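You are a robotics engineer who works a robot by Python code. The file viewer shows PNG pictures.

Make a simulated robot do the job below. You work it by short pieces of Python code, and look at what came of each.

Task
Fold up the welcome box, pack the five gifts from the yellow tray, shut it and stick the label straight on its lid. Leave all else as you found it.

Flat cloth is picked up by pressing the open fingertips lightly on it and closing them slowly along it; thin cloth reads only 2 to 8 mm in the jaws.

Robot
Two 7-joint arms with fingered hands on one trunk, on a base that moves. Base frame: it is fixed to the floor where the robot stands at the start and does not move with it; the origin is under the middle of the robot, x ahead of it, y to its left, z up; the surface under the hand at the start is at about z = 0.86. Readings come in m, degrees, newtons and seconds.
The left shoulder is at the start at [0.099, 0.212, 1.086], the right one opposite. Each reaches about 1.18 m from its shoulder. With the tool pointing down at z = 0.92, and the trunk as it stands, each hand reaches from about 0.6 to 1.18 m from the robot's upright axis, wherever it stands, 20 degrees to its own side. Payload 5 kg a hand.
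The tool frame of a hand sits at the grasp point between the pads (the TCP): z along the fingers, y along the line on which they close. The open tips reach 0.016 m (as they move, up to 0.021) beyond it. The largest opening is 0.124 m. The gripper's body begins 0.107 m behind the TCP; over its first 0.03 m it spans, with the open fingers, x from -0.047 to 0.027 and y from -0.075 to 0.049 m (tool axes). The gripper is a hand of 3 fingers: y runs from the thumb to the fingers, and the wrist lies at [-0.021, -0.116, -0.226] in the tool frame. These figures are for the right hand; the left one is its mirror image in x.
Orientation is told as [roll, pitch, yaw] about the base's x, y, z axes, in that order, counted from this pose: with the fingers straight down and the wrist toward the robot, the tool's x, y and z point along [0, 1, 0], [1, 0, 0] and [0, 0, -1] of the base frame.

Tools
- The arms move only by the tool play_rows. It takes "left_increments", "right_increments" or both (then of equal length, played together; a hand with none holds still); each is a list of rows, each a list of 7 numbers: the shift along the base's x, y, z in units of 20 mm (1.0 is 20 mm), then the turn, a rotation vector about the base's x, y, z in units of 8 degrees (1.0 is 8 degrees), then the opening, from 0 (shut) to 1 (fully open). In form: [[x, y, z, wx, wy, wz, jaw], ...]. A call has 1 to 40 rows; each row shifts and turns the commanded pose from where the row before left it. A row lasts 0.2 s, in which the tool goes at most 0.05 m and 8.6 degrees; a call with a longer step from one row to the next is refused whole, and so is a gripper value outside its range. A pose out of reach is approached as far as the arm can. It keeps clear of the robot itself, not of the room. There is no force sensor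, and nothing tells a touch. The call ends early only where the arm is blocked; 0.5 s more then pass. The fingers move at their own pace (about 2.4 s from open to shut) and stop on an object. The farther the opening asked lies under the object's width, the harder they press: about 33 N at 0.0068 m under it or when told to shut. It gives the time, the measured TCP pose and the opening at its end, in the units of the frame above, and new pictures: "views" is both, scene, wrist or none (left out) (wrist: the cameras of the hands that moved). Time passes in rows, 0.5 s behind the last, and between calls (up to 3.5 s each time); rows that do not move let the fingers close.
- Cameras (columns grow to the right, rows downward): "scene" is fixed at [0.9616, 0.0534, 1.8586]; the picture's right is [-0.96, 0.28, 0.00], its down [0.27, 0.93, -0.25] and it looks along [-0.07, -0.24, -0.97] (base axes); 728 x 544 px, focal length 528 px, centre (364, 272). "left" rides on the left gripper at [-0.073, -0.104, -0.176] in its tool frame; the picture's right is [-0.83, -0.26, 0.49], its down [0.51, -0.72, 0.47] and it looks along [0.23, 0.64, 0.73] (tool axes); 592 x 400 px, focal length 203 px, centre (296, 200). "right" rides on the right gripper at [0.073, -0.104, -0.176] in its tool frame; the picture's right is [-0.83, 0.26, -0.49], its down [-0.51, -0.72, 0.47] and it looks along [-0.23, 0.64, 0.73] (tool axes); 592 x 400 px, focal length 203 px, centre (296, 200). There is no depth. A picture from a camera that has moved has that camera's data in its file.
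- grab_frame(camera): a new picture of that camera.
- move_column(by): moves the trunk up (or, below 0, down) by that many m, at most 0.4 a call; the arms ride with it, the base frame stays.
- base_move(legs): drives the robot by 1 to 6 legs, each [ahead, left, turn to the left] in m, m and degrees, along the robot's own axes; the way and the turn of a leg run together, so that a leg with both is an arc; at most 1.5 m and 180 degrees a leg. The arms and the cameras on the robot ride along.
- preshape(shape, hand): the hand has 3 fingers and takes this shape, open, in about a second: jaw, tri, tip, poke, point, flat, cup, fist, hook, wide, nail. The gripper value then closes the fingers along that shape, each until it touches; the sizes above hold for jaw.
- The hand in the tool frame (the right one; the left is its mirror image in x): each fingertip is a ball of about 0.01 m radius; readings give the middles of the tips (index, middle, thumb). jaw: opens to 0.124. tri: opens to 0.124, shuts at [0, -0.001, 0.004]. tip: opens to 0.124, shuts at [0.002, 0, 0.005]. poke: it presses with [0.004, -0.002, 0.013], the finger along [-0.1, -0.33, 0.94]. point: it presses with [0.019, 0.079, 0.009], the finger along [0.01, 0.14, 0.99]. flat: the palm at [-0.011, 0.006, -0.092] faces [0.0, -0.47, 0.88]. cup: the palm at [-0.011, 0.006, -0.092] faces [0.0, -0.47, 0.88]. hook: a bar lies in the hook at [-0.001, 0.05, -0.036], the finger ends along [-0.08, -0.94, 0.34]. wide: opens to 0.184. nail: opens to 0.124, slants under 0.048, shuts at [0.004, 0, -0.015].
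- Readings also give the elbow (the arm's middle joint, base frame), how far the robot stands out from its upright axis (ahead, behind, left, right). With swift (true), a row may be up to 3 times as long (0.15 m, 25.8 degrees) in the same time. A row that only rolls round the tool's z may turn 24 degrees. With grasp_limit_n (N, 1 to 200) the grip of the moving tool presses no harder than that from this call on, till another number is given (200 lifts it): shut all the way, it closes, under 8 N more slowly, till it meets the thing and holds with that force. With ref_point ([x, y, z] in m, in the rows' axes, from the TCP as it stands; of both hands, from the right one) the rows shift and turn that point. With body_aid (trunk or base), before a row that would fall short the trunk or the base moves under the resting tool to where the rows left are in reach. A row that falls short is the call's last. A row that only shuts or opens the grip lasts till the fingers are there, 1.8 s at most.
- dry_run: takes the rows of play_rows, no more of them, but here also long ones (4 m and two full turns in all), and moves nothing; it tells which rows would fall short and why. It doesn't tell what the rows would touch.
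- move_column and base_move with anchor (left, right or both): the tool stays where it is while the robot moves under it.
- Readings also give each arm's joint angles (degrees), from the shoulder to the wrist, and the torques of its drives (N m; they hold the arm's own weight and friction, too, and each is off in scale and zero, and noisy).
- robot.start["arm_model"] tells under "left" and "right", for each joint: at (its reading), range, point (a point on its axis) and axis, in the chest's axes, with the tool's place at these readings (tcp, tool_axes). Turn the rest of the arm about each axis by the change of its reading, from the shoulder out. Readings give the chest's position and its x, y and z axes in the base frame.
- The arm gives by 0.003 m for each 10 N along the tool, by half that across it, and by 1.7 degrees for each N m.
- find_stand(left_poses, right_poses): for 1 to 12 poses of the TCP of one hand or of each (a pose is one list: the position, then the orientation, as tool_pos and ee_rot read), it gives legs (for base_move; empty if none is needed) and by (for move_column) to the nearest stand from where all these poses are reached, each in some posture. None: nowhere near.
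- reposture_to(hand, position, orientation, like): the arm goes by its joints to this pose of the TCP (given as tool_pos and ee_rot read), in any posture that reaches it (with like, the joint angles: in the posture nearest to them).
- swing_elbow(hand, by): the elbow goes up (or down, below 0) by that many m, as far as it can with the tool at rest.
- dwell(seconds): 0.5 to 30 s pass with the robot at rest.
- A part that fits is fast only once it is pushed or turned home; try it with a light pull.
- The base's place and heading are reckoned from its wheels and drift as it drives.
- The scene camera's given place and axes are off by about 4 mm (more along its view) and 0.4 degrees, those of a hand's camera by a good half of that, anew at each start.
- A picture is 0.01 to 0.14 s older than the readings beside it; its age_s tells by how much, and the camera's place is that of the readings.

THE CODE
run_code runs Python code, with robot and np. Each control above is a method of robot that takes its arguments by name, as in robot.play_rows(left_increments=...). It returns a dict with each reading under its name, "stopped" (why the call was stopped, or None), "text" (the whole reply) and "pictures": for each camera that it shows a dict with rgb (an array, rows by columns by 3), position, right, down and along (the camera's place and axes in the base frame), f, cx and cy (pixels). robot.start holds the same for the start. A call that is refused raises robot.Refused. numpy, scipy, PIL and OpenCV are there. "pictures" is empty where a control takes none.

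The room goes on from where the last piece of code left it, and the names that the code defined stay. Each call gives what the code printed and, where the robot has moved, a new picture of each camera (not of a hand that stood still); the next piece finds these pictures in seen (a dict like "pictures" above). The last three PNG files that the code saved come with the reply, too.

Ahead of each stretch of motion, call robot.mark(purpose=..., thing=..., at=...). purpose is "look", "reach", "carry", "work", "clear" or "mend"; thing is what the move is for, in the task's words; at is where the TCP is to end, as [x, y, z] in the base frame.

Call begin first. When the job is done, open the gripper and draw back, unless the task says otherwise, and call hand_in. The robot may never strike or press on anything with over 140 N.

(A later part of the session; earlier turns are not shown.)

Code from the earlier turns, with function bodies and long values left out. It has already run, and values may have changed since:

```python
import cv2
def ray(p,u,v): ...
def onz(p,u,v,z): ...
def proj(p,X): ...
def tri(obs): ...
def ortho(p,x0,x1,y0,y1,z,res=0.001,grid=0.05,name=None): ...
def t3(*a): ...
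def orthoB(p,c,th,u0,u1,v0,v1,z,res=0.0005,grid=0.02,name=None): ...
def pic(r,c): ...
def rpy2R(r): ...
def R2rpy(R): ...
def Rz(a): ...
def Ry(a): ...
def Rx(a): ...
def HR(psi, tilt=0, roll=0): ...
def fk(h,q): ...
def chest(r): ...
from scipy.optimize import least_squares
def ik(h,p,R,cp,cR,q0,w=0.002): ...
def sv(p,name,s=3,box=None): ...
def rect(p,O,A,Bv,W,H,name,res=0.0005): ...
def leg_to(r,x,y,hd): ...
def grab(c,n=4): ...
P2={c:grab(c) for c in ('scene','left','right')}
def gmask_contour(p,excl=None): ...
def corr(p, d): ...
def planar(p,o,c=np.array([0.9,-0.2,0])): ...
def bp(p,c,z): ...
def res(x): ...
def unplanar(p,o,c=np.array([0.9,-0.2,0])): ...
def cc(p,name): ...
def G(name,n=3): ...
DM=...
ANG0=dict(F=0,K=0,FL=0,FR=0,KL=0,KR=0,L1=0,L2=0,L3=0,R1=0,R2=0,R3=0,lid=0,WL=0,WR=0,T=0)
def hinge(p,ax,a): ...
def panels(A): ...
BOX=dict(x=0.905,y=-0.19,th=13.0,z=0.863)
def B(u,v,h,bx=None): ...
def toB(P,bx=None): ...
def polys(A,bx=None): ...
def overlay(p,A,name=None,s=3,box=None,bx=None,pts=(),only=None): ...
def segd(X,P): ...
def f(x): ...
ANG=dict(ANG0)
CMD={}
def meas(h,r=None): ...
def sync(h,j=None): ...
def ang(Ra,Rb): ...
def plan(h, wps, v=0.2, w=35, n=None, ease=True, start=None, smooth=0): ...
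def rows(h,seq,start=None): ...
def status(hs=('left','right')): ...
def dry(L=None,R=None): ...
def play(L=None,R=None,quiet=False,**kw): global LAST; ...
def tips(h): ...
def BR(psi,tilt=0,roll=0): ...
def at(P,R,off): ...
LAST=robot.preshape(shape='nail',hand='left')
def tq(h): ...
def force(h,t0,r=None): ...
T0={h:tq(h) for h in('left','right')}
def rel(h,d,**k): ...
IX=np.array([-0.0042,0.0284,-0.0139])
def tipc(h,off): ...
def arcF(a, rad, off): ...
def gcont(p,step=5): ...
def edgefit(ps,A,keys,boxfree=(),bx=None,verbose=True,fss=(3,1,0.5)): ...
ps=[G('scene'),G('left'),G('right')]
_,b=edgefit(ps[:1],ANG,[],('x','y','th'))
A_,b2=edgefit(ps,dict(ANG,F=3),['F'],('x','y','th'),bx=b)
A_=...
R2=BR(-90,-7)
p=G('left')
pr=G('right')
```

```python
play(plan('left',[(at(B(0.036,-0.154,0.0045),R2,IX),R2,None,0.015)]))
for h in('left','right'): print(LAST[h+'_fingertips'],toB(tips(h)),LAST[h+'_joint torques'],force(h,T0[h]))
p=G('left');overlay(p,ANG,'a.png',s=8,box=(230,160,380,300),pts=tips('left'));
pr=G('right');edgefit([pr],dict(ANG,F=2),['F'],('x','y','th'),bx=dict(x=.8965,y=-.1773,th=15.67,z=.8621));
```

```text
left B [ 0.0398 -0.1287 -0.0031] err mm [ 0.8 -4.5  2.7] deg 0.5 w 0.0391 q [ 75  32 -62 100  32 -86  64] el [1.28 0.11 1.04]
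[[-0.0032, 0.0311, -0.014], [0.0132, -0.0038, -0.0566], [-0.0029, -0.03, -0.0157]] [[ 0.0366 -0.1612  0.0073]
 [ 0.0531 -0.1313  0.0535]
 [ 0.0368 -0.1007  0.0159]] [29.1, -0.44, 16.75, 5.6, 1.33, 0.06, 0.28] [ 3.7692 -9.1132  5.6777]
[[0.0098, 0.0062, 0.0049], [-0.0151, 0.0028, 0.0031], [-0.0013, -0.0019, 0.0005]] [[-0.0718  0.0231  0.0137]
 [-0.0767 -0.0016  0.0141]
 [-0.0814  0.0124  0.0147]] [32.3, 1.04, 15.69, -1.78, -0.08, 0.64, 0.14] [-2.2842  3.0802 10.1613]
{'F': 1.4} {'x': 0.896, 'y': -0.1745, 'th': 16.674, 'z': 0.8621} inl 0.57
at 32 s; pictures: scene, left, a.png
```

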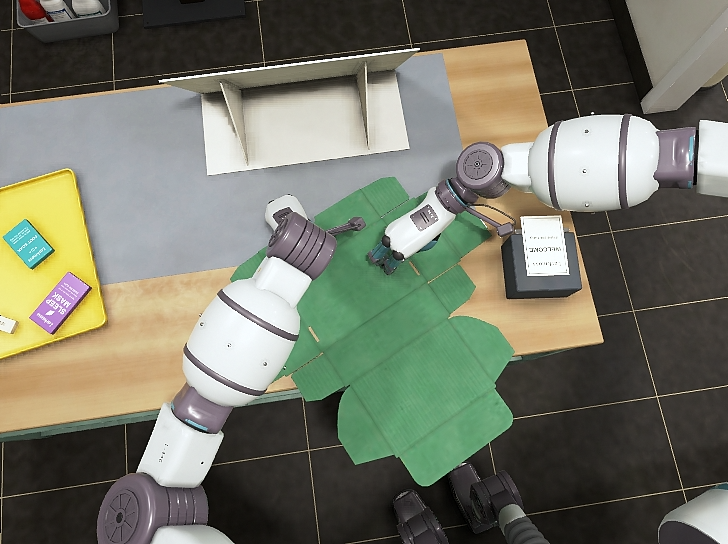

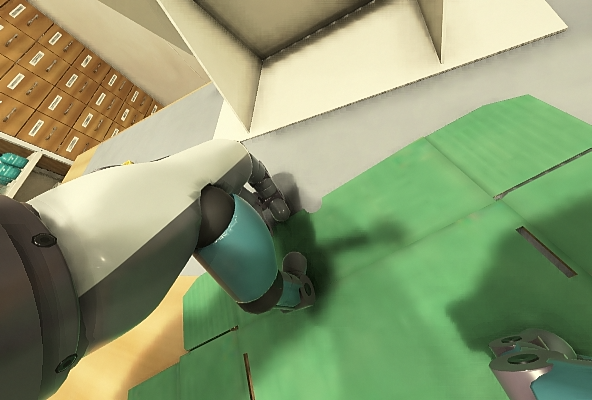

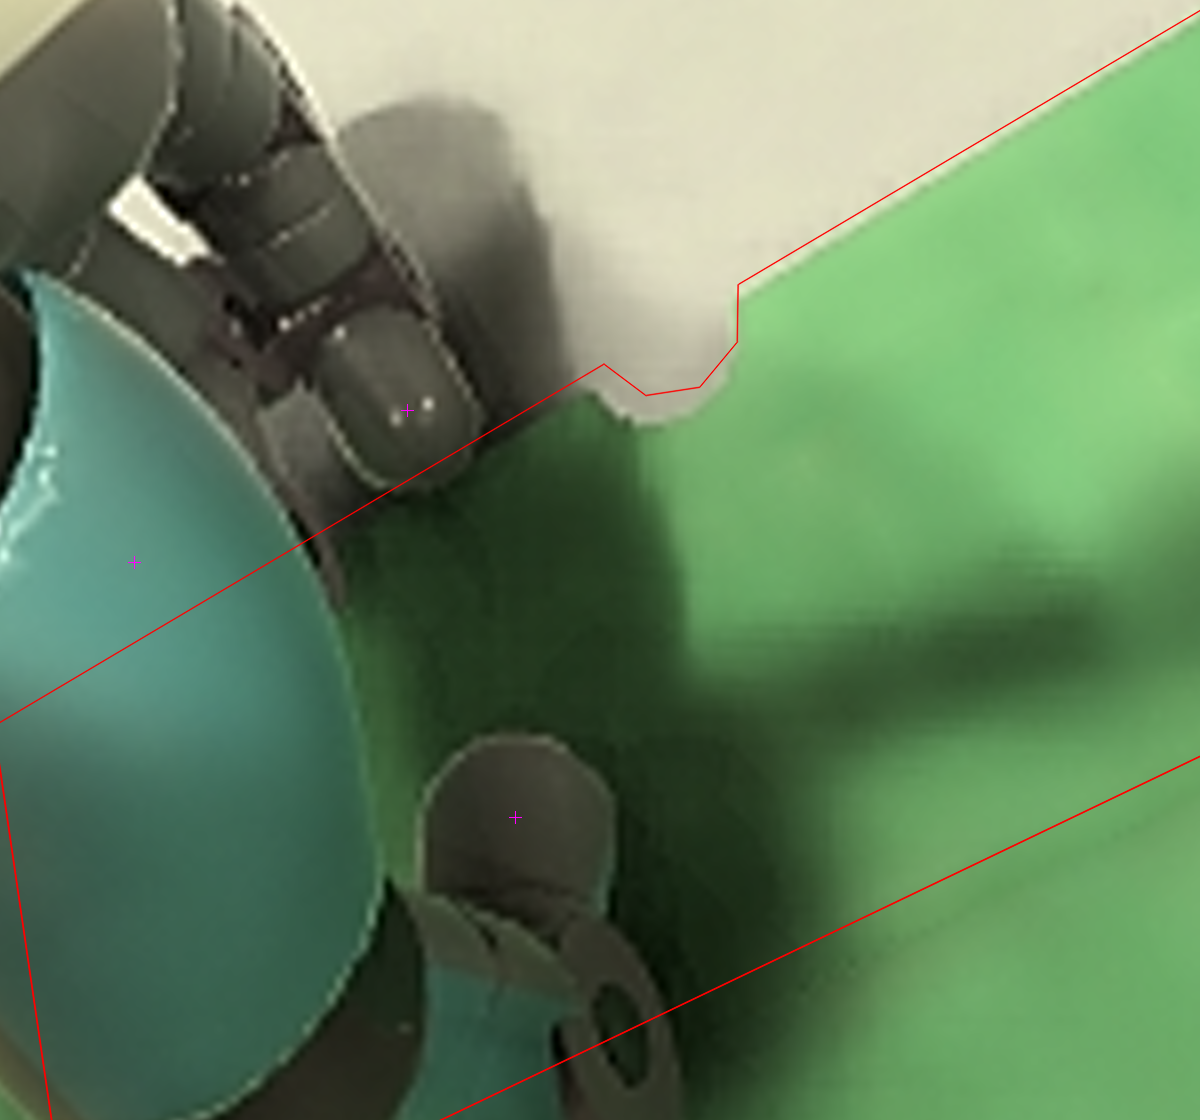

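```python
BOX.update(x=0.8995,y=-0.1762,th=16.8)
BRt=dict(x=0.896,y=-0.1745,th=16.674,z=0.8621)
t0=toB(tipc('left',IX));print(t0,toB(tips('left'))[0])
def lifts(angs,tl,rad,off=0.006,v=0.025):
    wps=[]
    for a,t in zip(angs,tl):
        vv,h=arcF(a,rad,off);R_=BR(-90,t);wps.append((at(B(t0[0],vv,h),R_,IX),R_))
    return plan('left',wps,v=v)
play(lifts([0,4,8],[-7,-8,-10],0.0815))
def chk():
    global BRt
    for h in('left',): print(LAST[h+'_fingertips'],toB(tips(h)),force(h,T0[h]))
    pr=G('right');best=None
    A_,BRt=edgefit([pr],ANG,['F'],('x','y','th'),bx=BRt,fss=(8,3,1,0.5));ANG.update(A_)
    p=G('left');overlay(p,ANG,'a.png',s=8,box=(230,160,380,300),pts=tips('left'));overlay(pr,ANG,'b.png',s=4,box=(250,200,500,400),bx=BRt)
ANG['F']=5;chk()
```

```text
[ 0.033  -0.1574  0.0045] [ 0.0335 -0.1646  0.0073]
left B [ 0.0344 -0.1278  0.0082] err mm [-2.7 -0.6 -0.3] deg 0.5 w 0.0371 q [ 76  31 -61  99  36 -90  63] el [1.27 0.1  1.04]
[[-0.0043, 0.0278, -0.0152], [0.0132, -0.0038, -0.0566], [-0.0029, -0.03, -0.0157]] [[ 0.0303 -0.1578  0.0185]
 [ 0.0476 -0.1334  0.0647]
 [ 0.0314 -0.1009  0.0287]] [ 0.141  -2.0555 -0.3016]
{'F': 2.0} {'x': 0.8955, 'y': -0.1714, 'th': 17.8951, 'z': 0.8621} inl 0.53
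at 33 s; pictures: scene, left, a.png, b.png
```

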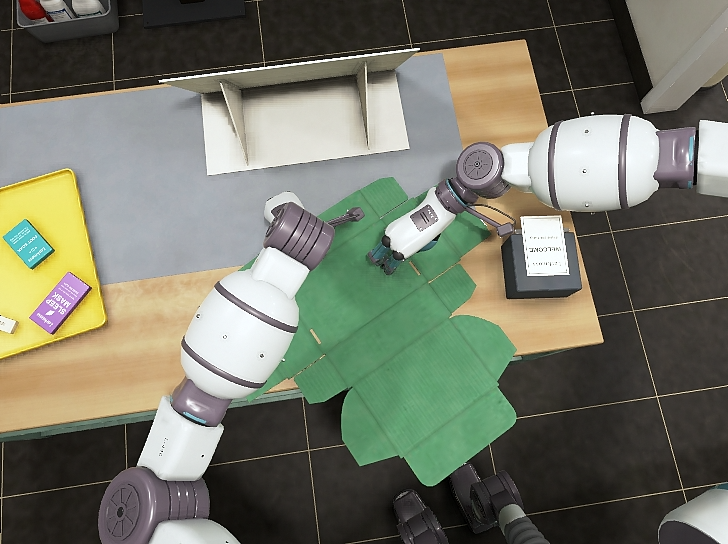

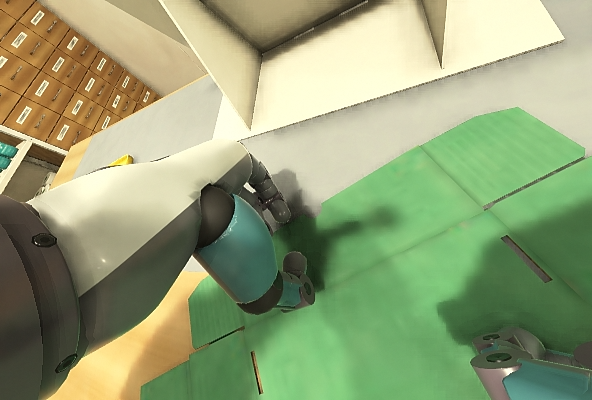

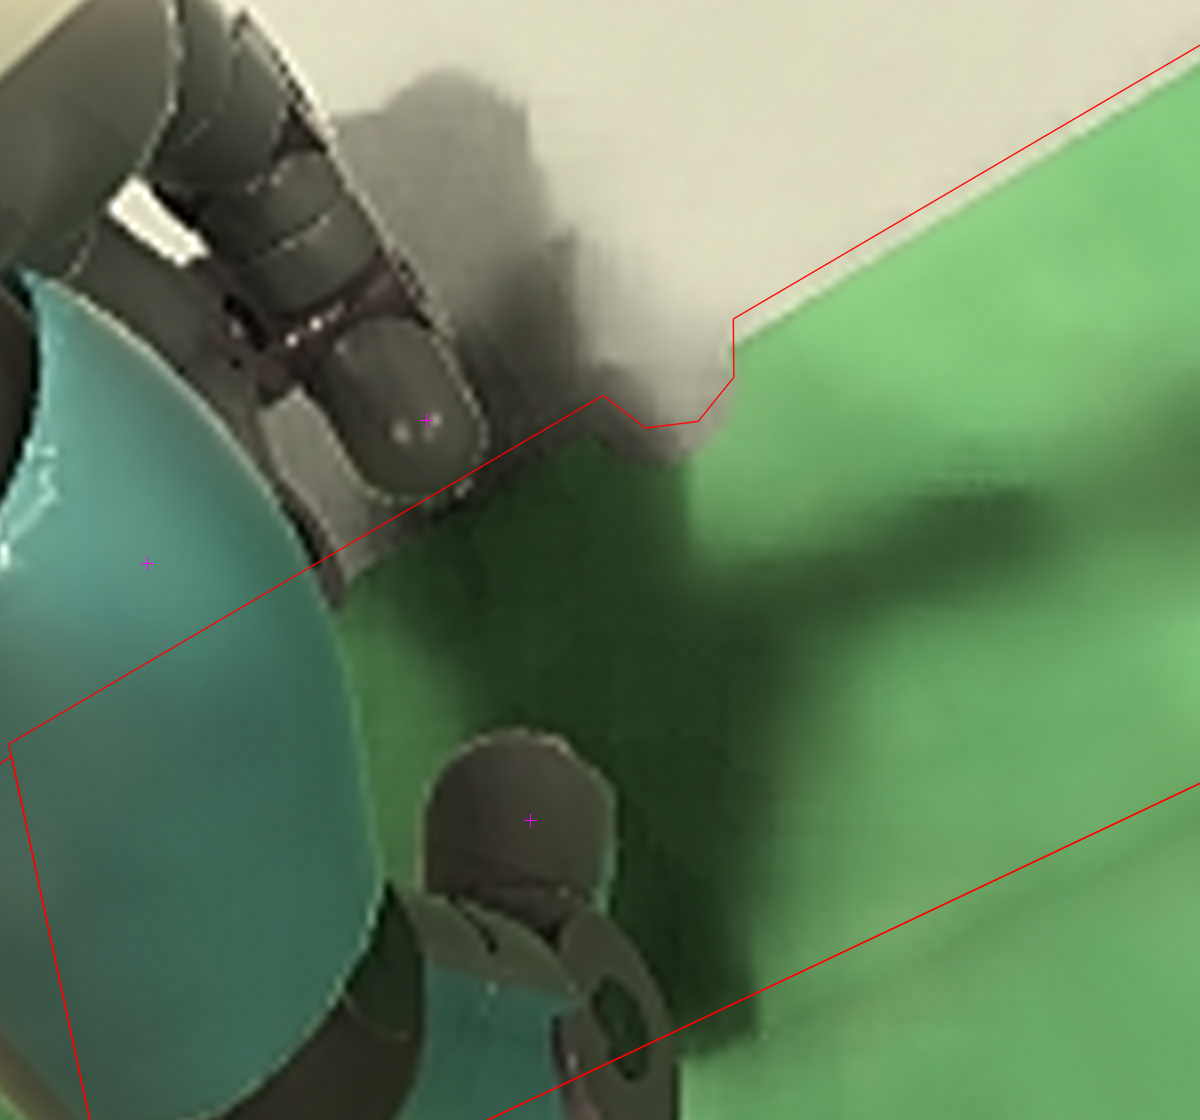

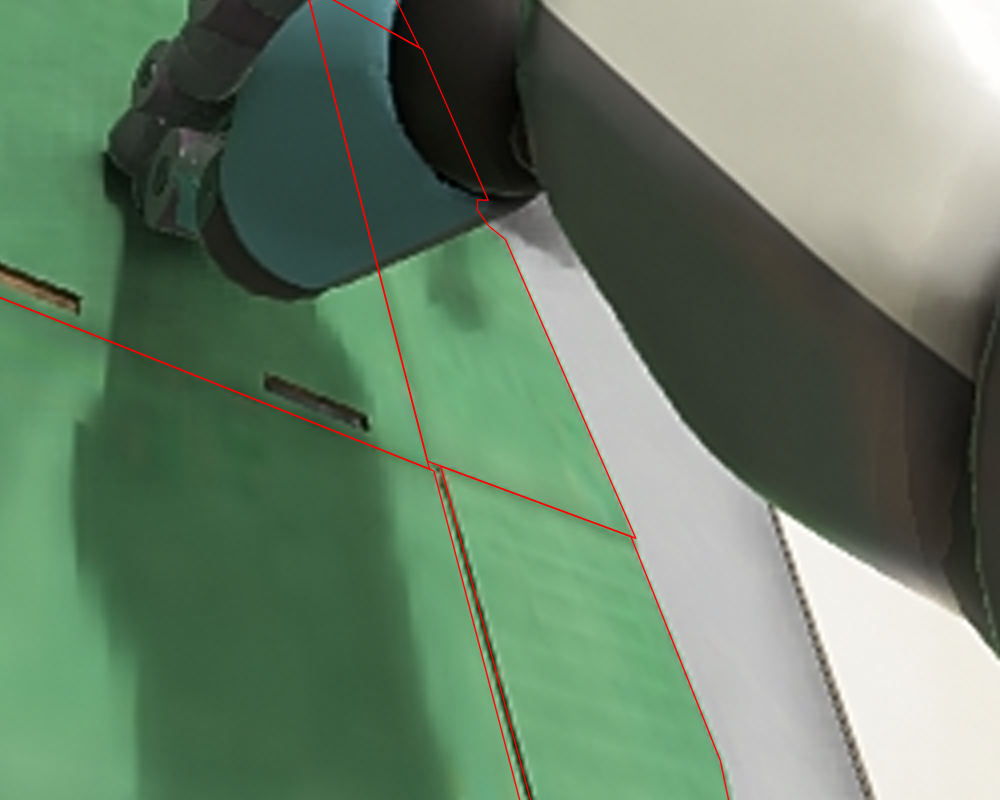

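```python
psc=G('scene')
_,b=edgefit([psc],dict(ANG0),[],('x','y','th'),bx=dict(x=.9,y=-.173,th=18,z=.864));BOX.update(x=b['x']-.001,y=b['y'],th=b['th']);ANG=dict(ANG0)
s0=cc(P2['scene'],'scene')
E0=onz(s0,1810/3,1024/3,.86);E1=onz(s0,0,1298/3,.86);E2=onz(s0,1580/3,121/3,.86);print(E0,E1,E2)
es=(E1-E0)/np.linalg.norm(E1-E0);en=np.array([-es[1],es[0],0])
def outd(P): return (np.asarray(P)-E0)@en
print('edge angle',np.degrees(np.arctan2(es[1],es[0])),'centre',outd(B(0,0,0)),'pinch',outd(B(.092,.205,0)),'left tip',outd(B(.283,.0725,0)))
EAS=[onz(s0,1259/3,149/3,1.127),onz(s0,476/3,244/3,1.127)];print('easel top',EAS,[toB(e) for e in EAS])
def chain(beta,kap,lam,u,vp,off=0.0):
    # pose of a point on the lid (flat coordinate vp) with the front wall flat and the base tilted by beta
    T=hinge((0,-DM['b'],0),(1,0,0),beta)@hinge((0,DM['b'],0),(1,0,0),kap)@hinge((0,DM['b']+DM['hb'],0),(1,0,0),lam)
    q=T@np.array([u,vp,off,1]);return B(*q[:3]),Rz(BOX['th'])@T[:3,:3]@Rz(-BOX['th'])
Rp=BR(180,90)
def lidpose(beta,kap,lam=0,u=0.095,vp=0.205):
    p,Q=chain(beta,kap,lam,u,vp,-0.0015);return p,Q@Rp
cp,cR=chest(LAST);q=np.array(LAST['left_joint angles'])
for a in[(0,0),(25,10),(50,30),(25,60),(0,90),(0,120)]:
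    p,R_=lidpose(*a);q,e,er,el=ik('left',p,R_,cp,cR,q);print(a,toB(p),q.round(0),round(e,4),round(er,1),el.round(2))
Lp=plan('left',[(B(0.10,-0.10,0.09),BR(-110,0),0.4),(B(0.25,0.12,0.10),BR(-160,50)),(B(0.24,0.205,0.0),Rp),(lidpose(0,0)[0],Rp)],v=0.2,smooth=1)
Rq=plan('right',[(CMD['right'][0]+[0,0,0.03],None,0.1),(B(0.04,-0.12,0.05),BR(-10,0),0.15),(B(0.04,-0.12,0.013),None)],v=0.12)
print(dry(Lp,Rq))
```

```text
{} {'x': 0.901, 'y': -0.1717, 'th': 18.3964, 'z': 0.864} inl 0.49
[0.4759 0.0709 0.86  ] [ 1.5922 -0.095   0.86  ] [ 0.3745 -0.5934  0.86  ]
edge angle -8.454501682483341 centre -0.17762182532771278 pinch 0.04682974305815421 left tip 0.014884460685264379
easel top [array([ 0.7014, -0.4559,  1.127 ]), array([ 1.1152, -0.5186,  1.127 ])] [array([-0.2781, -0.207 ,  0.264 ]), array([ 0.0947, -0.3971,  0.264 ])]
(0, 0) [ 0.095   0.205  -0.0015] [ 20.  47. -41. 101.  -0.  70.  40.] 0.0 0.0 [1.33 0.46 0.94]
(25, 10) [0.095  0.1683 0.1377] [ 17.  58. -38. 124.  29.  42.  52.] 0.0 0.0 [1.4  0.47 1.01]
(50, 30) [0.095  0.0459 0.2446] [ 19.  49. -12. 133.  65. -11.  67.] 0.0 0.0 [1.36 0.46 0.96]
(25, 60) [0.095  0.0763 0.1922] [ 12.  49. -13. 134.  64.  -9.  67.] 0.0 0.0 [1.35 0.5  0.96]
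(0, 90) [0.095  0.08   0.1265] [ 12.  53. -21. 129.  64.  -2.  68.] 0.0 0.0 [1.37 0.5  0.98]
(0, 120) [0.095  0.0165 0.1103] [ 17.  35.  -6. 126.  66. -43.  85.] 0.0 0.0 [1.27 0.46 0.89]
right hand would fall short: row 8, 9, 10, 11, 12 (row 8: joint 1, 2 at its end (1 is at the shoulder); short by 0.013 m and 2.0 degrees; another posture of the arm reaches the last pose; with body_aid the robot looks for a place from which the rows are in reach)
left fingertips at the last pose, as now bent (base frame): [[0.937, 0.061, 0.889], [0.981, 0.058, 0.857], [0.938, 0.061, 0.831]]
right fingertips at the last pose, as now bent (base frame): [[0.979, -0.262, 0.871], [0.98, -0.287, 0.873], [0.973, -0.274, 0.875]]
at 33 s; pictures: scene
```

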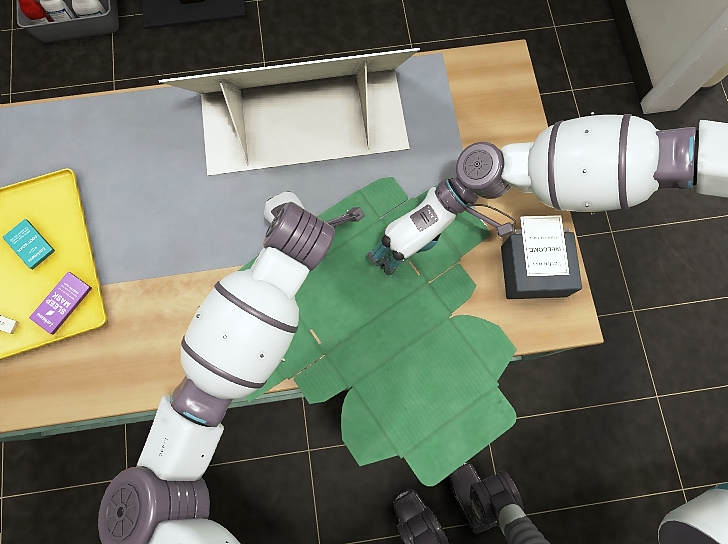

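```python
def world_pts(h,q):
    p,R,pts,ax=fk(h,q);return cp+cR@p,cR@R,cp+pts@cR.T
def easel_d(P):
    # distance to easel plate (top edge EAS, bottom 0.153 further back at table)
    A=(EAS[1]-EAS[0]);W=np.linalg.norm(A);A=A/W;bk=np.array([A[1],-A[0],0]);Dn=bk*0.152+np.array([0,0,-0.264]);H=np.linalg.norm(Dn);Dn/=H
    d=P-EAS[0];a=np.clip(d@A,0,W);b_=np.clip(d@Dn,0,H);return np.linalg.norm(d-a*A-b_*Dn)
qs=np.array(LAST['right_joint angles'])
for (ps_,Rs_),(pe,Re) in [((B(-0.10,0.04,0.16),BR(-10,15)),(B(0.0,-0.05,0.16),BR(-10,0))),((B(-0.14,0.06,0.2),BR(-20,15)),(B(-0.03,-0.03,0.2),BR(-15,5)))]:
    q1,e,er,el=ik('right',ps_,Rs_,cp,cR,qs,w=0.0003);print(q1.round(0),e,er,el)
    q2,e,er,el=ik('right',pe,Re,cp,cR,[80,45,-65,80,98,-70,-50]);print(q2.round(0),e,er,el)
    for t in np.linspace(0,1,7):
        p,R_,pts=world_pts('right',q1+(q2-q1)*t);print(round(t,2),p.round(2),pts[5].round(2),pts[3].round(2),round(easel_d(p),2),round(easel_d(pts[5]),2))
```

```text
[-52. 126.  61. 112. 142. -36. -66.] 1.892568653914117e-07 0.000150853174798412 [0.2656 0.0051 1.3477]
[ 96.  34. -71.  99.  95. -68. -30.] 7.528332668489307e-07 0.0008396539171253421 [ 0.4077 -0.0747  1.1725]
0.0 [ 0.79 -0.17  1.02] [ 0.63 -0.21  1.21] [0.27 0.01 1.35] 0.32 0.27
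0.17 [ 0.57 -0.23  1.05] [ 0.43 -0.21  1.27] [0.17 0.13 1.38] 0.27 0.39
0.33 [ 0.43 -0.22  1.04] [ 0.29 -0.17  1.25] [0.12 0.23 1.32] 0.37 0.51
0.5 [ 0.44 -0.21  0.98] [ 0.28 -0.16  1.17] [0.12 0.25 1.2 ] 0.39 0.52
0.67 [ 0.57 -0.22  0.94] [ 0.39 -0.21  1.11] [0.18 0.18 1.1 ] 0.32 0.4
0.83 [ 0.76 -0.24  0.97] [ 0.59 -0.27  1.15] [0.28 0.05 1.08] 0.28 0.22
1.0 [ 0.92 -0.22  1.02] [ 0.8  -0.26  1.25] [ 0.41 -0.07  1.17] 0.29 0.24
[-43. 119.  57. 118. 136. -32. -54.] 1.100913065569172e-07 0.00012264974333283163 [0.22   0.0581 1.3692]
[ 94.  40. -66. 105.  96. -66. -26.] 7.77250060867505e-07 0.0006628913903222954 [ 0.3599 -0.0517  1.1723]
0.0 [ 0.75 -0.16  1.06] [ 0.58 -0.18  1.25] [0.22 0.06 1.37] 0.31 0.33
0.17 [ 0.58 -0.2   1.08] [ 0.43 -0.17  1.28] [0.15 0.17 1.37] 0.28 0.43
0.33 [ 0.48 -0.2   1.07] [ 0.33 -0.14  1.26] [0.12 0.24 1.3 ] 0.34 0.5
0.5 [ 0.49 -0.2   1.02] [ 0.32 -0.15  1.2 ] [0.13 0.25 1.19] 0.34 0.5
0.67 [ 0.6  -0.22  1.  ] [ 0.41 -0.19  1.17] [0.18 0.18 1.11] 0.29 0.39
0.83 [ 0.75 -0.22  1.02] [ 0.57 -0.24  1.2 ] [0.26 0.06 1.1 ] 0.26 0.26
1.0 [ 0.88 -0.21  1.06] [ 0.75 -0.24  1.28] [ 0.36 -0.05  1.17] 0.28 0.27
at 33 s; pictures: none, as the robot has not moved
```

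```python
robot.mark(purpose="mend",thing="welcome box lid and front wall",at=list(B(0.25,0.205,0.0)))
Lp=plan('left',[(B(0.10,-0.11,0.10),BR(-110,0),0.5),(B(0.27,0.12,0.12),BR(-160,55),0.7),(B(0.25,0.205,0.0),Rp,0.7)],v=0.22,w=38,smooth=2)
Rq=plan('right',[(CMD['right'][0]+[0,0,0.04],None,0.15),(B(-0.15,0.10,0.24),BR(-25,15),0.15)],v=0.18,smooth=1)
print(dry(Lp,Rq).split('\n')[0])
play(Lp,Rq)
LAST=robot.preshape(shape='jaw',hand='left');CMD['left'][2]=1.0
pe,Re=B(-0.01,0.0,0.22),BR(-15,3)
q2,*_=ik('right',pe,Re,cp,cR,[80,45,-65,80,98,-70,-50]);print(q2)
try:
    LAST=robot.reposture_to(hand='right',position=list(map(float,pe)),orientation=list(map(float,R2rpy(Re))),like=list(map(float,q2)))
    CMD['right'][:2]=[pe,Re];print(LAST['stopped'],LAST['clock'])
except robot.Refused as e: print('refused',e)
status()
```

```text
every row is in reach
left B [ 0.2482  0.2052 -0.0009] err mm [-1.8 -0.4 -0.9] deg 0.1 w 0.0852 q [  3  44 -13  97  -9  86  57] el [1.32 0.55 0.94]
right B [-0.1504  0.1009  0.2389] err mm [-0.7  0.7 -1.1] deg 0.5 w 0.0164 q [-24 117  40 126 140 -27 -52] el [0.2  0.1  1.43]
[ 97.7794  40.1048 -68.3683 109.7423  95.5996 -66.7695 -19.5678]
None 47.2
left B [ 0.2495  0.2047 -0.0011] err mm [-0.4 -0.4 -1.1] deg 0.1 w 0.1232 q [  3  44 -12  97  -9  86  57] el [1.31 0.55 0.94]
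right B [-0.0105 -0.0001  0.2207] err mm [-0.5 -0.2  0.7] deg 0.2 w 0.0164 q [ 96  40 -67 110  95 -68 -20] el [ 0.36 -0.06  1.19]
at 47 s; pictures: scene, right, left
```

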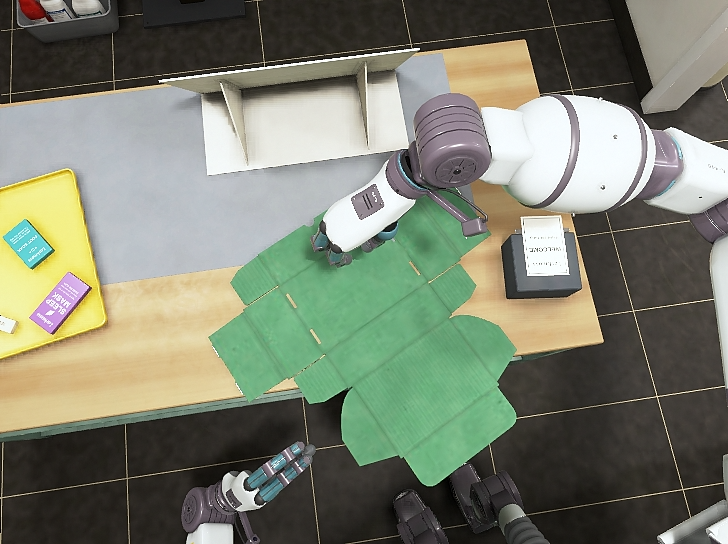

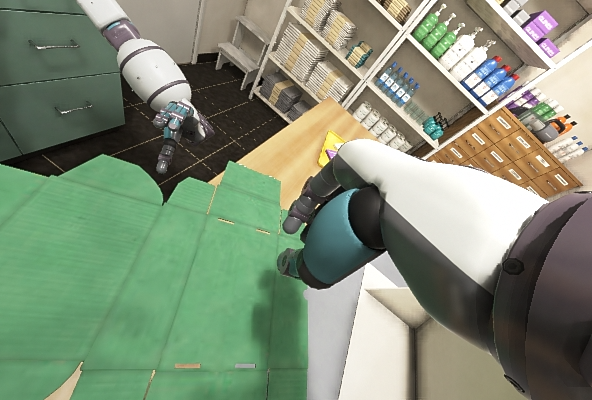

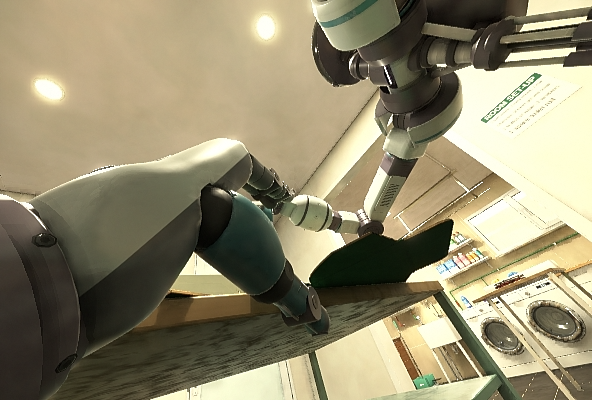

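```python
_,b=edgefit([G('scene')],dict(ANG0),[],('x','y','th'),bx=dict(BOX,z=.864))
robot.mark(purpose="reach",thing="welcome box lid and front wall",at=list(lidpose(0,0)[0]))
Lp=plan('left',[(B(0.16,0.205,-0.0015),Rp,0.5),(lidpose(0,0)[0],Rp,0.2)],v=0.08)
Rq=plan('right',[(B(0.04,-0.115,0.06),BR(-8,0),0.15,0.15),(B(0.04,-0.118,0.025),None,None,0.06),(B(0.04,-0.118,0.0115),None,None,0.025)],smooth=1)
print(dry(Lp,Rq).split('\n')[0])
T0['right']=tq('right')
play(Lp,Rq)
for h in('left','right'): print(LAST[h+'_fingertips'],toB(tips(h)))
print(force('right',T0['right']))
sv(G('left'),'a.png',3)
```

```text
{} {'x': 0.9005, 'y': -0.1728, 'th': 18.0916, 'z': 0.864} inl 0.53
every row is in reach
left B [ 0.0935  0.2065 -0.0027] err mm [-1.9  0.9 -1.2] deg 0.1 w 0.024 q [ 10  35 -22 101 -16  72  56] el [1.25 0.51 0.89]
right B [ 0.04   -0.118   0.0156] err mm [0.  0.  4.1] deg 0.2 w 0.0186 q [ 88  23 -74  81  91 -63 -44] el [ 0.49 -0.08  1.11]
[[-0.0081, 0.0218, 0.0051], [0.0152, 0.0226, 0.0053], [0.0, -0.0224, 0.0035]] [[ 0.0883  0.2146  0.0191]
 [ 0.0881  0.1913  0.0199]
 [ 0.09    0.2064 -0.0251]]
[[0.0076, 0.0188, 0.0045], [-0.0145, 0.019, 0.0046], [0.0003, -0.0199, 0.0037]] [[ 0.0597 -0.113   0.0111]
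 [ 0.0569 -0.135   0.011 ]
 [ 0.0204 -0.1149  0.0119]]
[ 1.9922 -5.2692  0.8021]
at 51 s; pictures: scene, right, left, a.png
```

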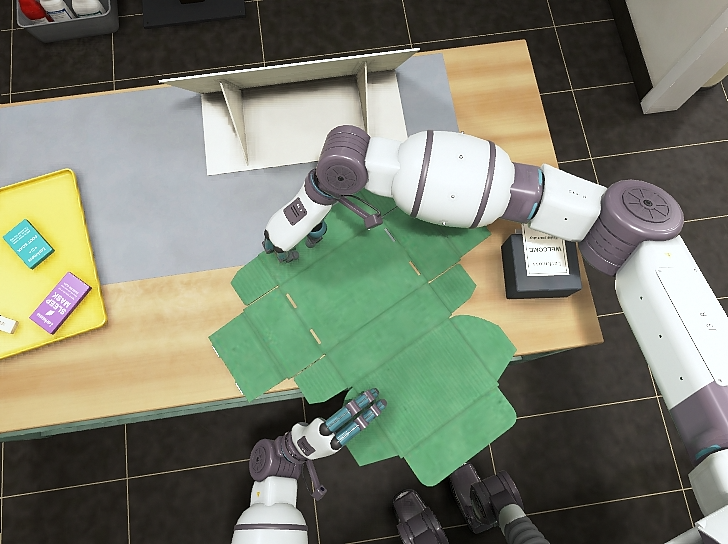

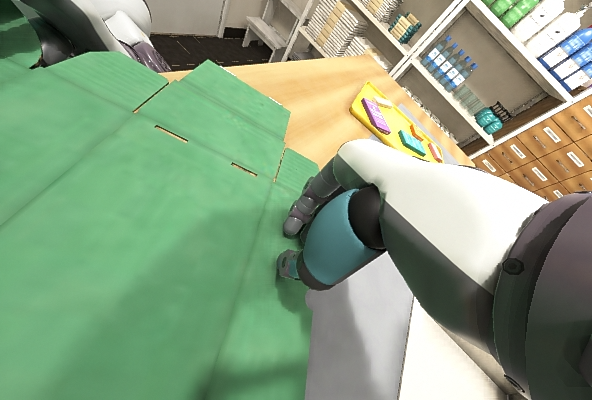

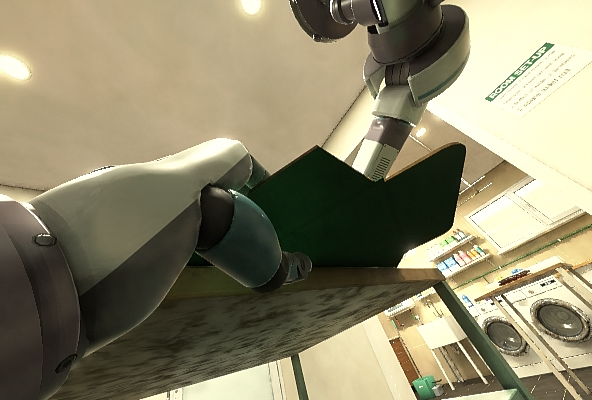

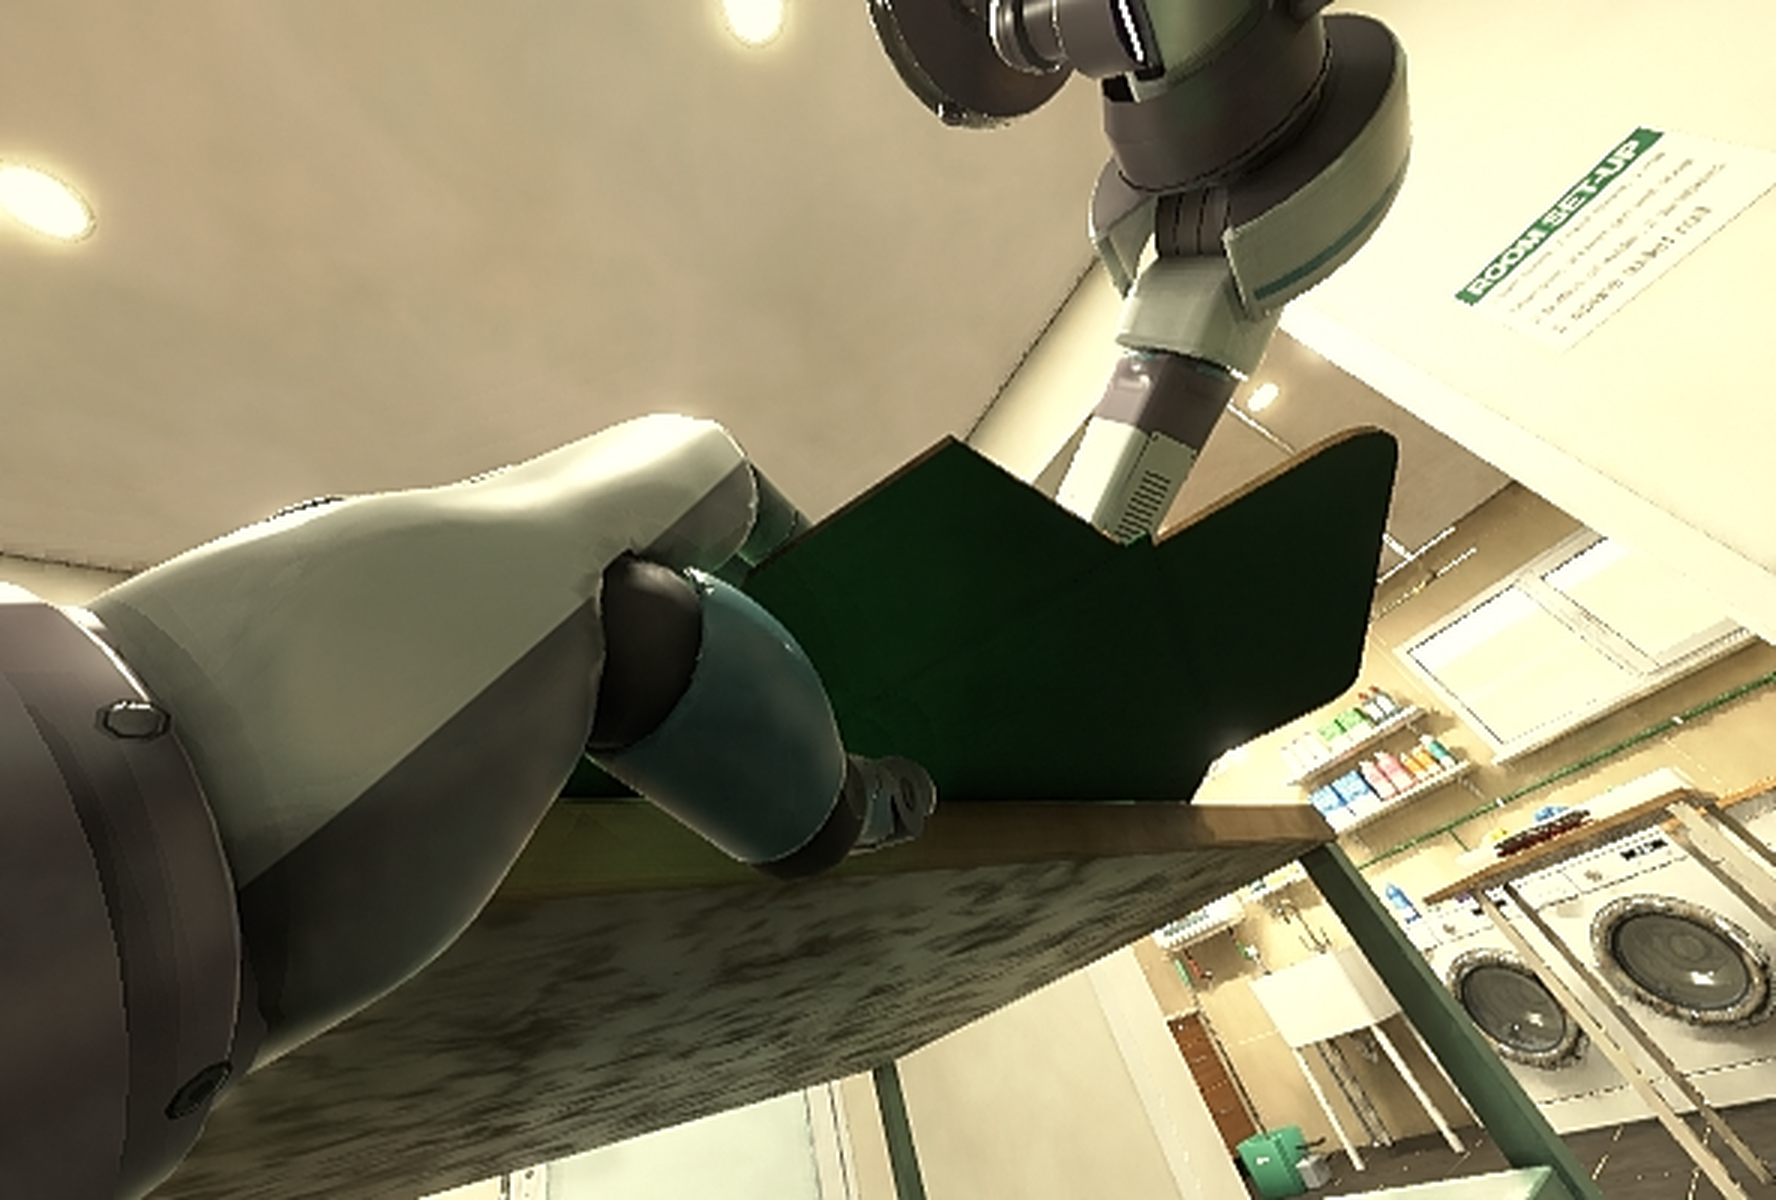

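```python
def body_caps(h,p,R,q=None,jaw=0.2):
    m=1 if h=='right' else -1
    T=lambda x:p+R@(np.array(x)*[m,1,1])
    g=0.01+0.062*jaw
    c={'cam':(T([.073,-.104,-.176]),T([.082,-.112,-.19]),.022),'bracket':(T([.075,-.11,-.185]),T([0,-.085,-.16]),.008),
       'hand':(T([-.005,.018,-.088]),T([-.015,-.055,-.15]),.034),'neck':(T([-.015,-.07,-.165]),T([-.021,-.116,-.226]),.04),
       'wrist':(T([-.021-.03,-.116,-.226]),T([-.021+.03,-.116,-.226]),.05),
       'idx1':(T([.009,.035,-.088]),T([.009,g+.02,-.035]),.013),'mid1':(T([-.016,.035,-.088]),T([-.016,g+.02,-.035]),.013),
       'thumb1':(T([0,-.04,-.10]),T([0,-g-.015,-.04]),.018)}
    if q is not None:
        _,_,pts=world_pts(h,q);a,b_=pts[5],pts[4]
        c['fore']=(a+(b_-a)*.4,a+(b_-a)*.72,.068);c['fore2']=(pts[5],pts[3],.045);c['elbow']=(pts[3],pts[3],.07)
    return c
def sheet_pts(A,bx=None,pre=None,keys=None,ds=0.012):
    o={}
    for k,(T,pts) in panels(A).items():
        if keys and k not in keys: continue
        P=np.array(pts);lo,hi=P.min(0),P.max(0)
        g=np.stack(np.meshgrid(np.arange(lo[0],hi[0],ds),np.arange(lo[1],hi[1],ds)),-1).reshape(-1,2)
        g=g[[cv2.pointPolygonTest((P*1000).astype(np.float32),(float(x*1000),float(y*1000)),False)>=0 for x,y in g]]
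        e=np.vstack([np.linspace(P[i],P[(i+1)%len(P)],8) for i in range(len(P))]);g=np.vstack([g,e])
        TT=T if pre is None else pre@T
        X=np.c_[g,np.zeros(len(g))]@TT[:3,:3].T+TT[:3,3];b_=bx or BOX
        o[k]=X@Rz(b_['th']).T+[b_['x'],b_['y'],b_['z']]
    return o
def clear(caps,SP,top=3):
    o=[]
    for n,(a,b_,r_) in caps.items():
        d=b_-a
        for k,X in SP.items():
            t=np.clip((X-a)@d/(d@d+1e-12),0,1);o.append((round(float(np.linalg.norm(X-a-t[:,None]*d,axis=1).min()-r_),3),n,k))
    return sorted(o)[:top]
cp,cR=chest(LAST)
capsR=body_caps('right',*meas('right'),q=LAST['right_joint angles'])
for be,ka,la in[(35,0,0),(40,0,0),(45,0,0),(50,0,0),(50,0,-20),(55,-10,0),(40,15,0)]:
    SP=sheet_pts(dict(ANG0,F=be,K=ka,lid=la),pre=hinge((0,-DM['b'],0),(1,0,0),be),keys=['base','K','KR','lid','WR','T','R1','R3'])
    print(be,ka,la,clear(capsR,SP))
p=G('scene');overlay(p,None,'a.png',s=2,pts=[x for c in capsR.values() for x in c[:2]]);
```

```text
35 0 0 [(0.048, 'thumb1', 'base'), (0.049, 'idx1', 'base'), (0.065, 'fore', 'KR')]
40 0 0 [(0.047, 'fore', 'KR'), (0.047, 'thumb1', 'base'), (0.049, 'idx1', 'base')]
45 0 0 [(0.029, 'fore', 'KR'), (0.045, 'fore', 'WR'), (0.046, 'fore2', 'WR')]
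50 0 0 [(0.013, 'fore', 'KR'), (0.026, 'fore', 'WR'), (0.03, 'fore2', 'WR')]
50 0 -20 [(0.013, 'fore', 'KR'), (0.035, 'fore2', 'KR'), (0.036, 'fore', 'WR')]
55 -10 0 [(0.007, 'fore', 'KR'), (0.024, 'fore', 'WR'), (0.029, 'fore2', 'KR')]
40 15 0 [(0.033, 'fore', 'KR'), (0.037, 'fore', 'WR'), (0.038, 'fore2', 'WR')]
at 51 s; pictures: a.png
```

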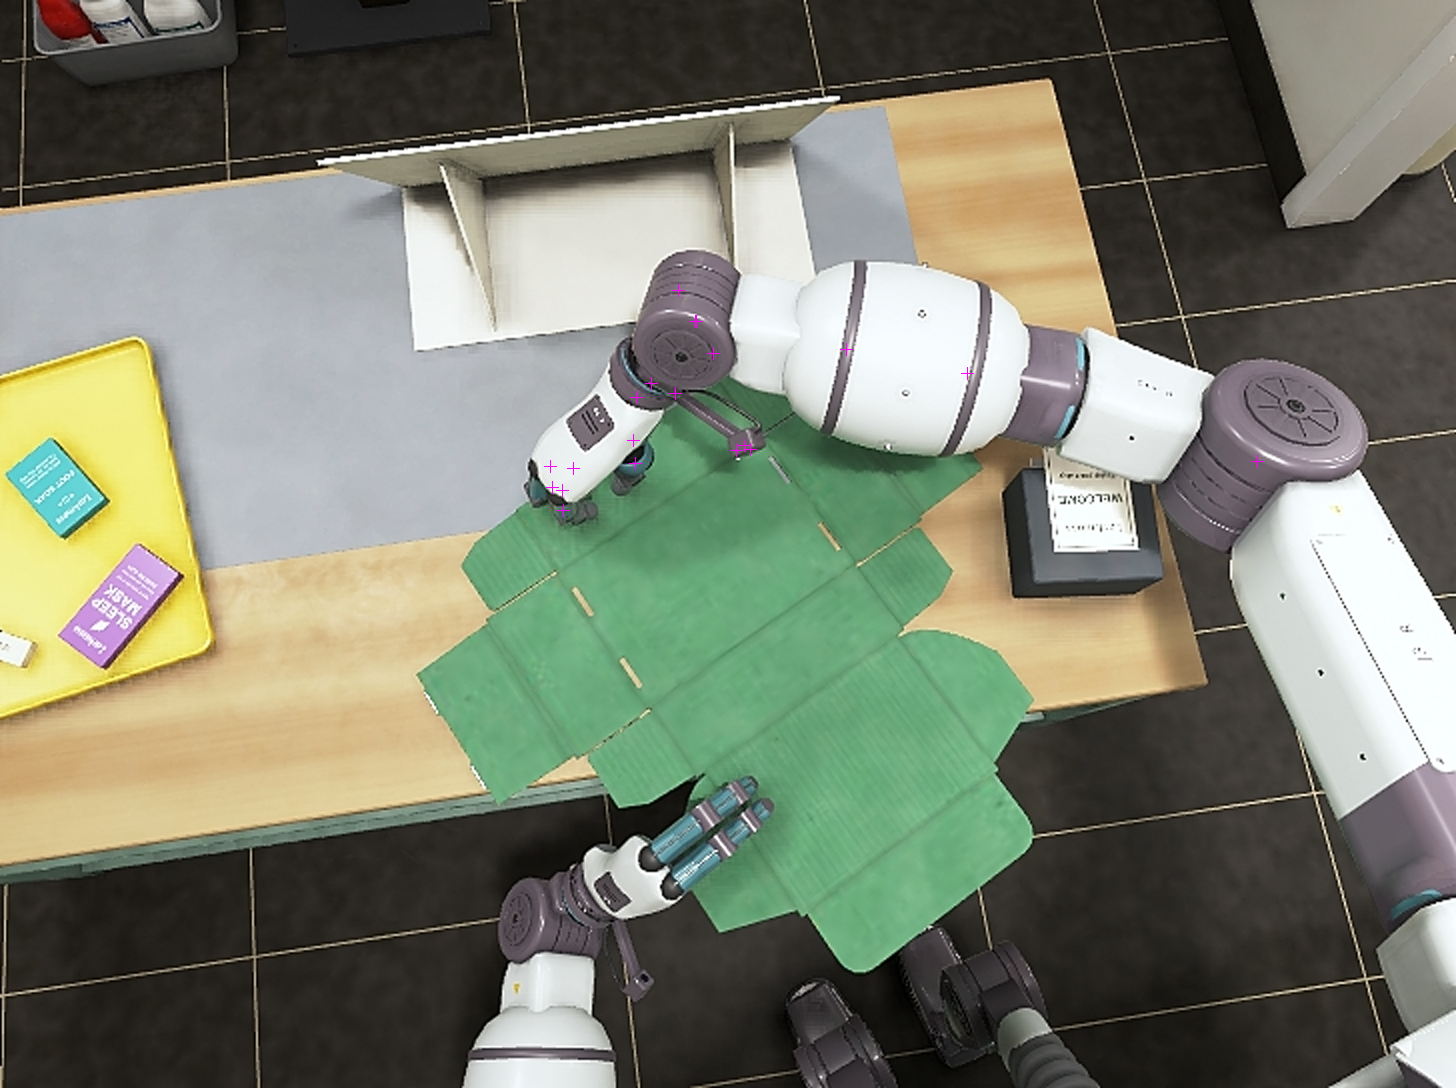

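```python
robot.mark(purpose="work",thing="welcome box front crease",at=list(lidpose(44,8)[0]))
play([[CMD['left'][0],CMD['left'][1],0.0]],grasp_limit_n=14)
print(LAST['left_fingertips'])
seq=[lidpose(44*t,8*min(1,2*t)) for t in np.linspace(0.1,1,10)]
Lp=plan('left',seq,v=0.1,w=25);print(dry(Lp).split('\n')[0])
play(Lp);status(('right',));print(LAST['left_fingertips'])
sv(G('scene'),'a.png',4,(190,130,560,500));sv(G('right'),'b.png',2)
```

```text
left B [ 0.0944  0.2055 -0.0013] err mm [-0.7  0.3  0.2] deg 0.1 w 0.0 q [ 10  35 -22 102 -16  72  56] el [1.25 0.51 0.89]
[[-0.0081, 0.0062, 0.0061], [0.0157, 0.009, 0.0052], [0.0002, -0.0107, 0.0035]]
every row is in reach
left B [0.0937 0.114  0.2077] err mm [-1.4  0.1 -0.1] deg 0.5 w 0.0 q [ 11  49 -16 131  10  18  91] el [1.35 0.5  0.96]
right B [ 0.0399 -0.1174  0.0163] err mm [-0.3  0.5  4.8] deg 0.1 w 0.0187 q [ 88  23 -74  81  91 -63 -44] el [ 0.49 -0.08  1.1 ]
[[-0.0079, 0.0076, 0.0053], [0.015, 0.0079, 0.0039], [0.0004, -0.0106, 0.0035]]
at 56 s; pictures: scene, left, a.png, b.png
```

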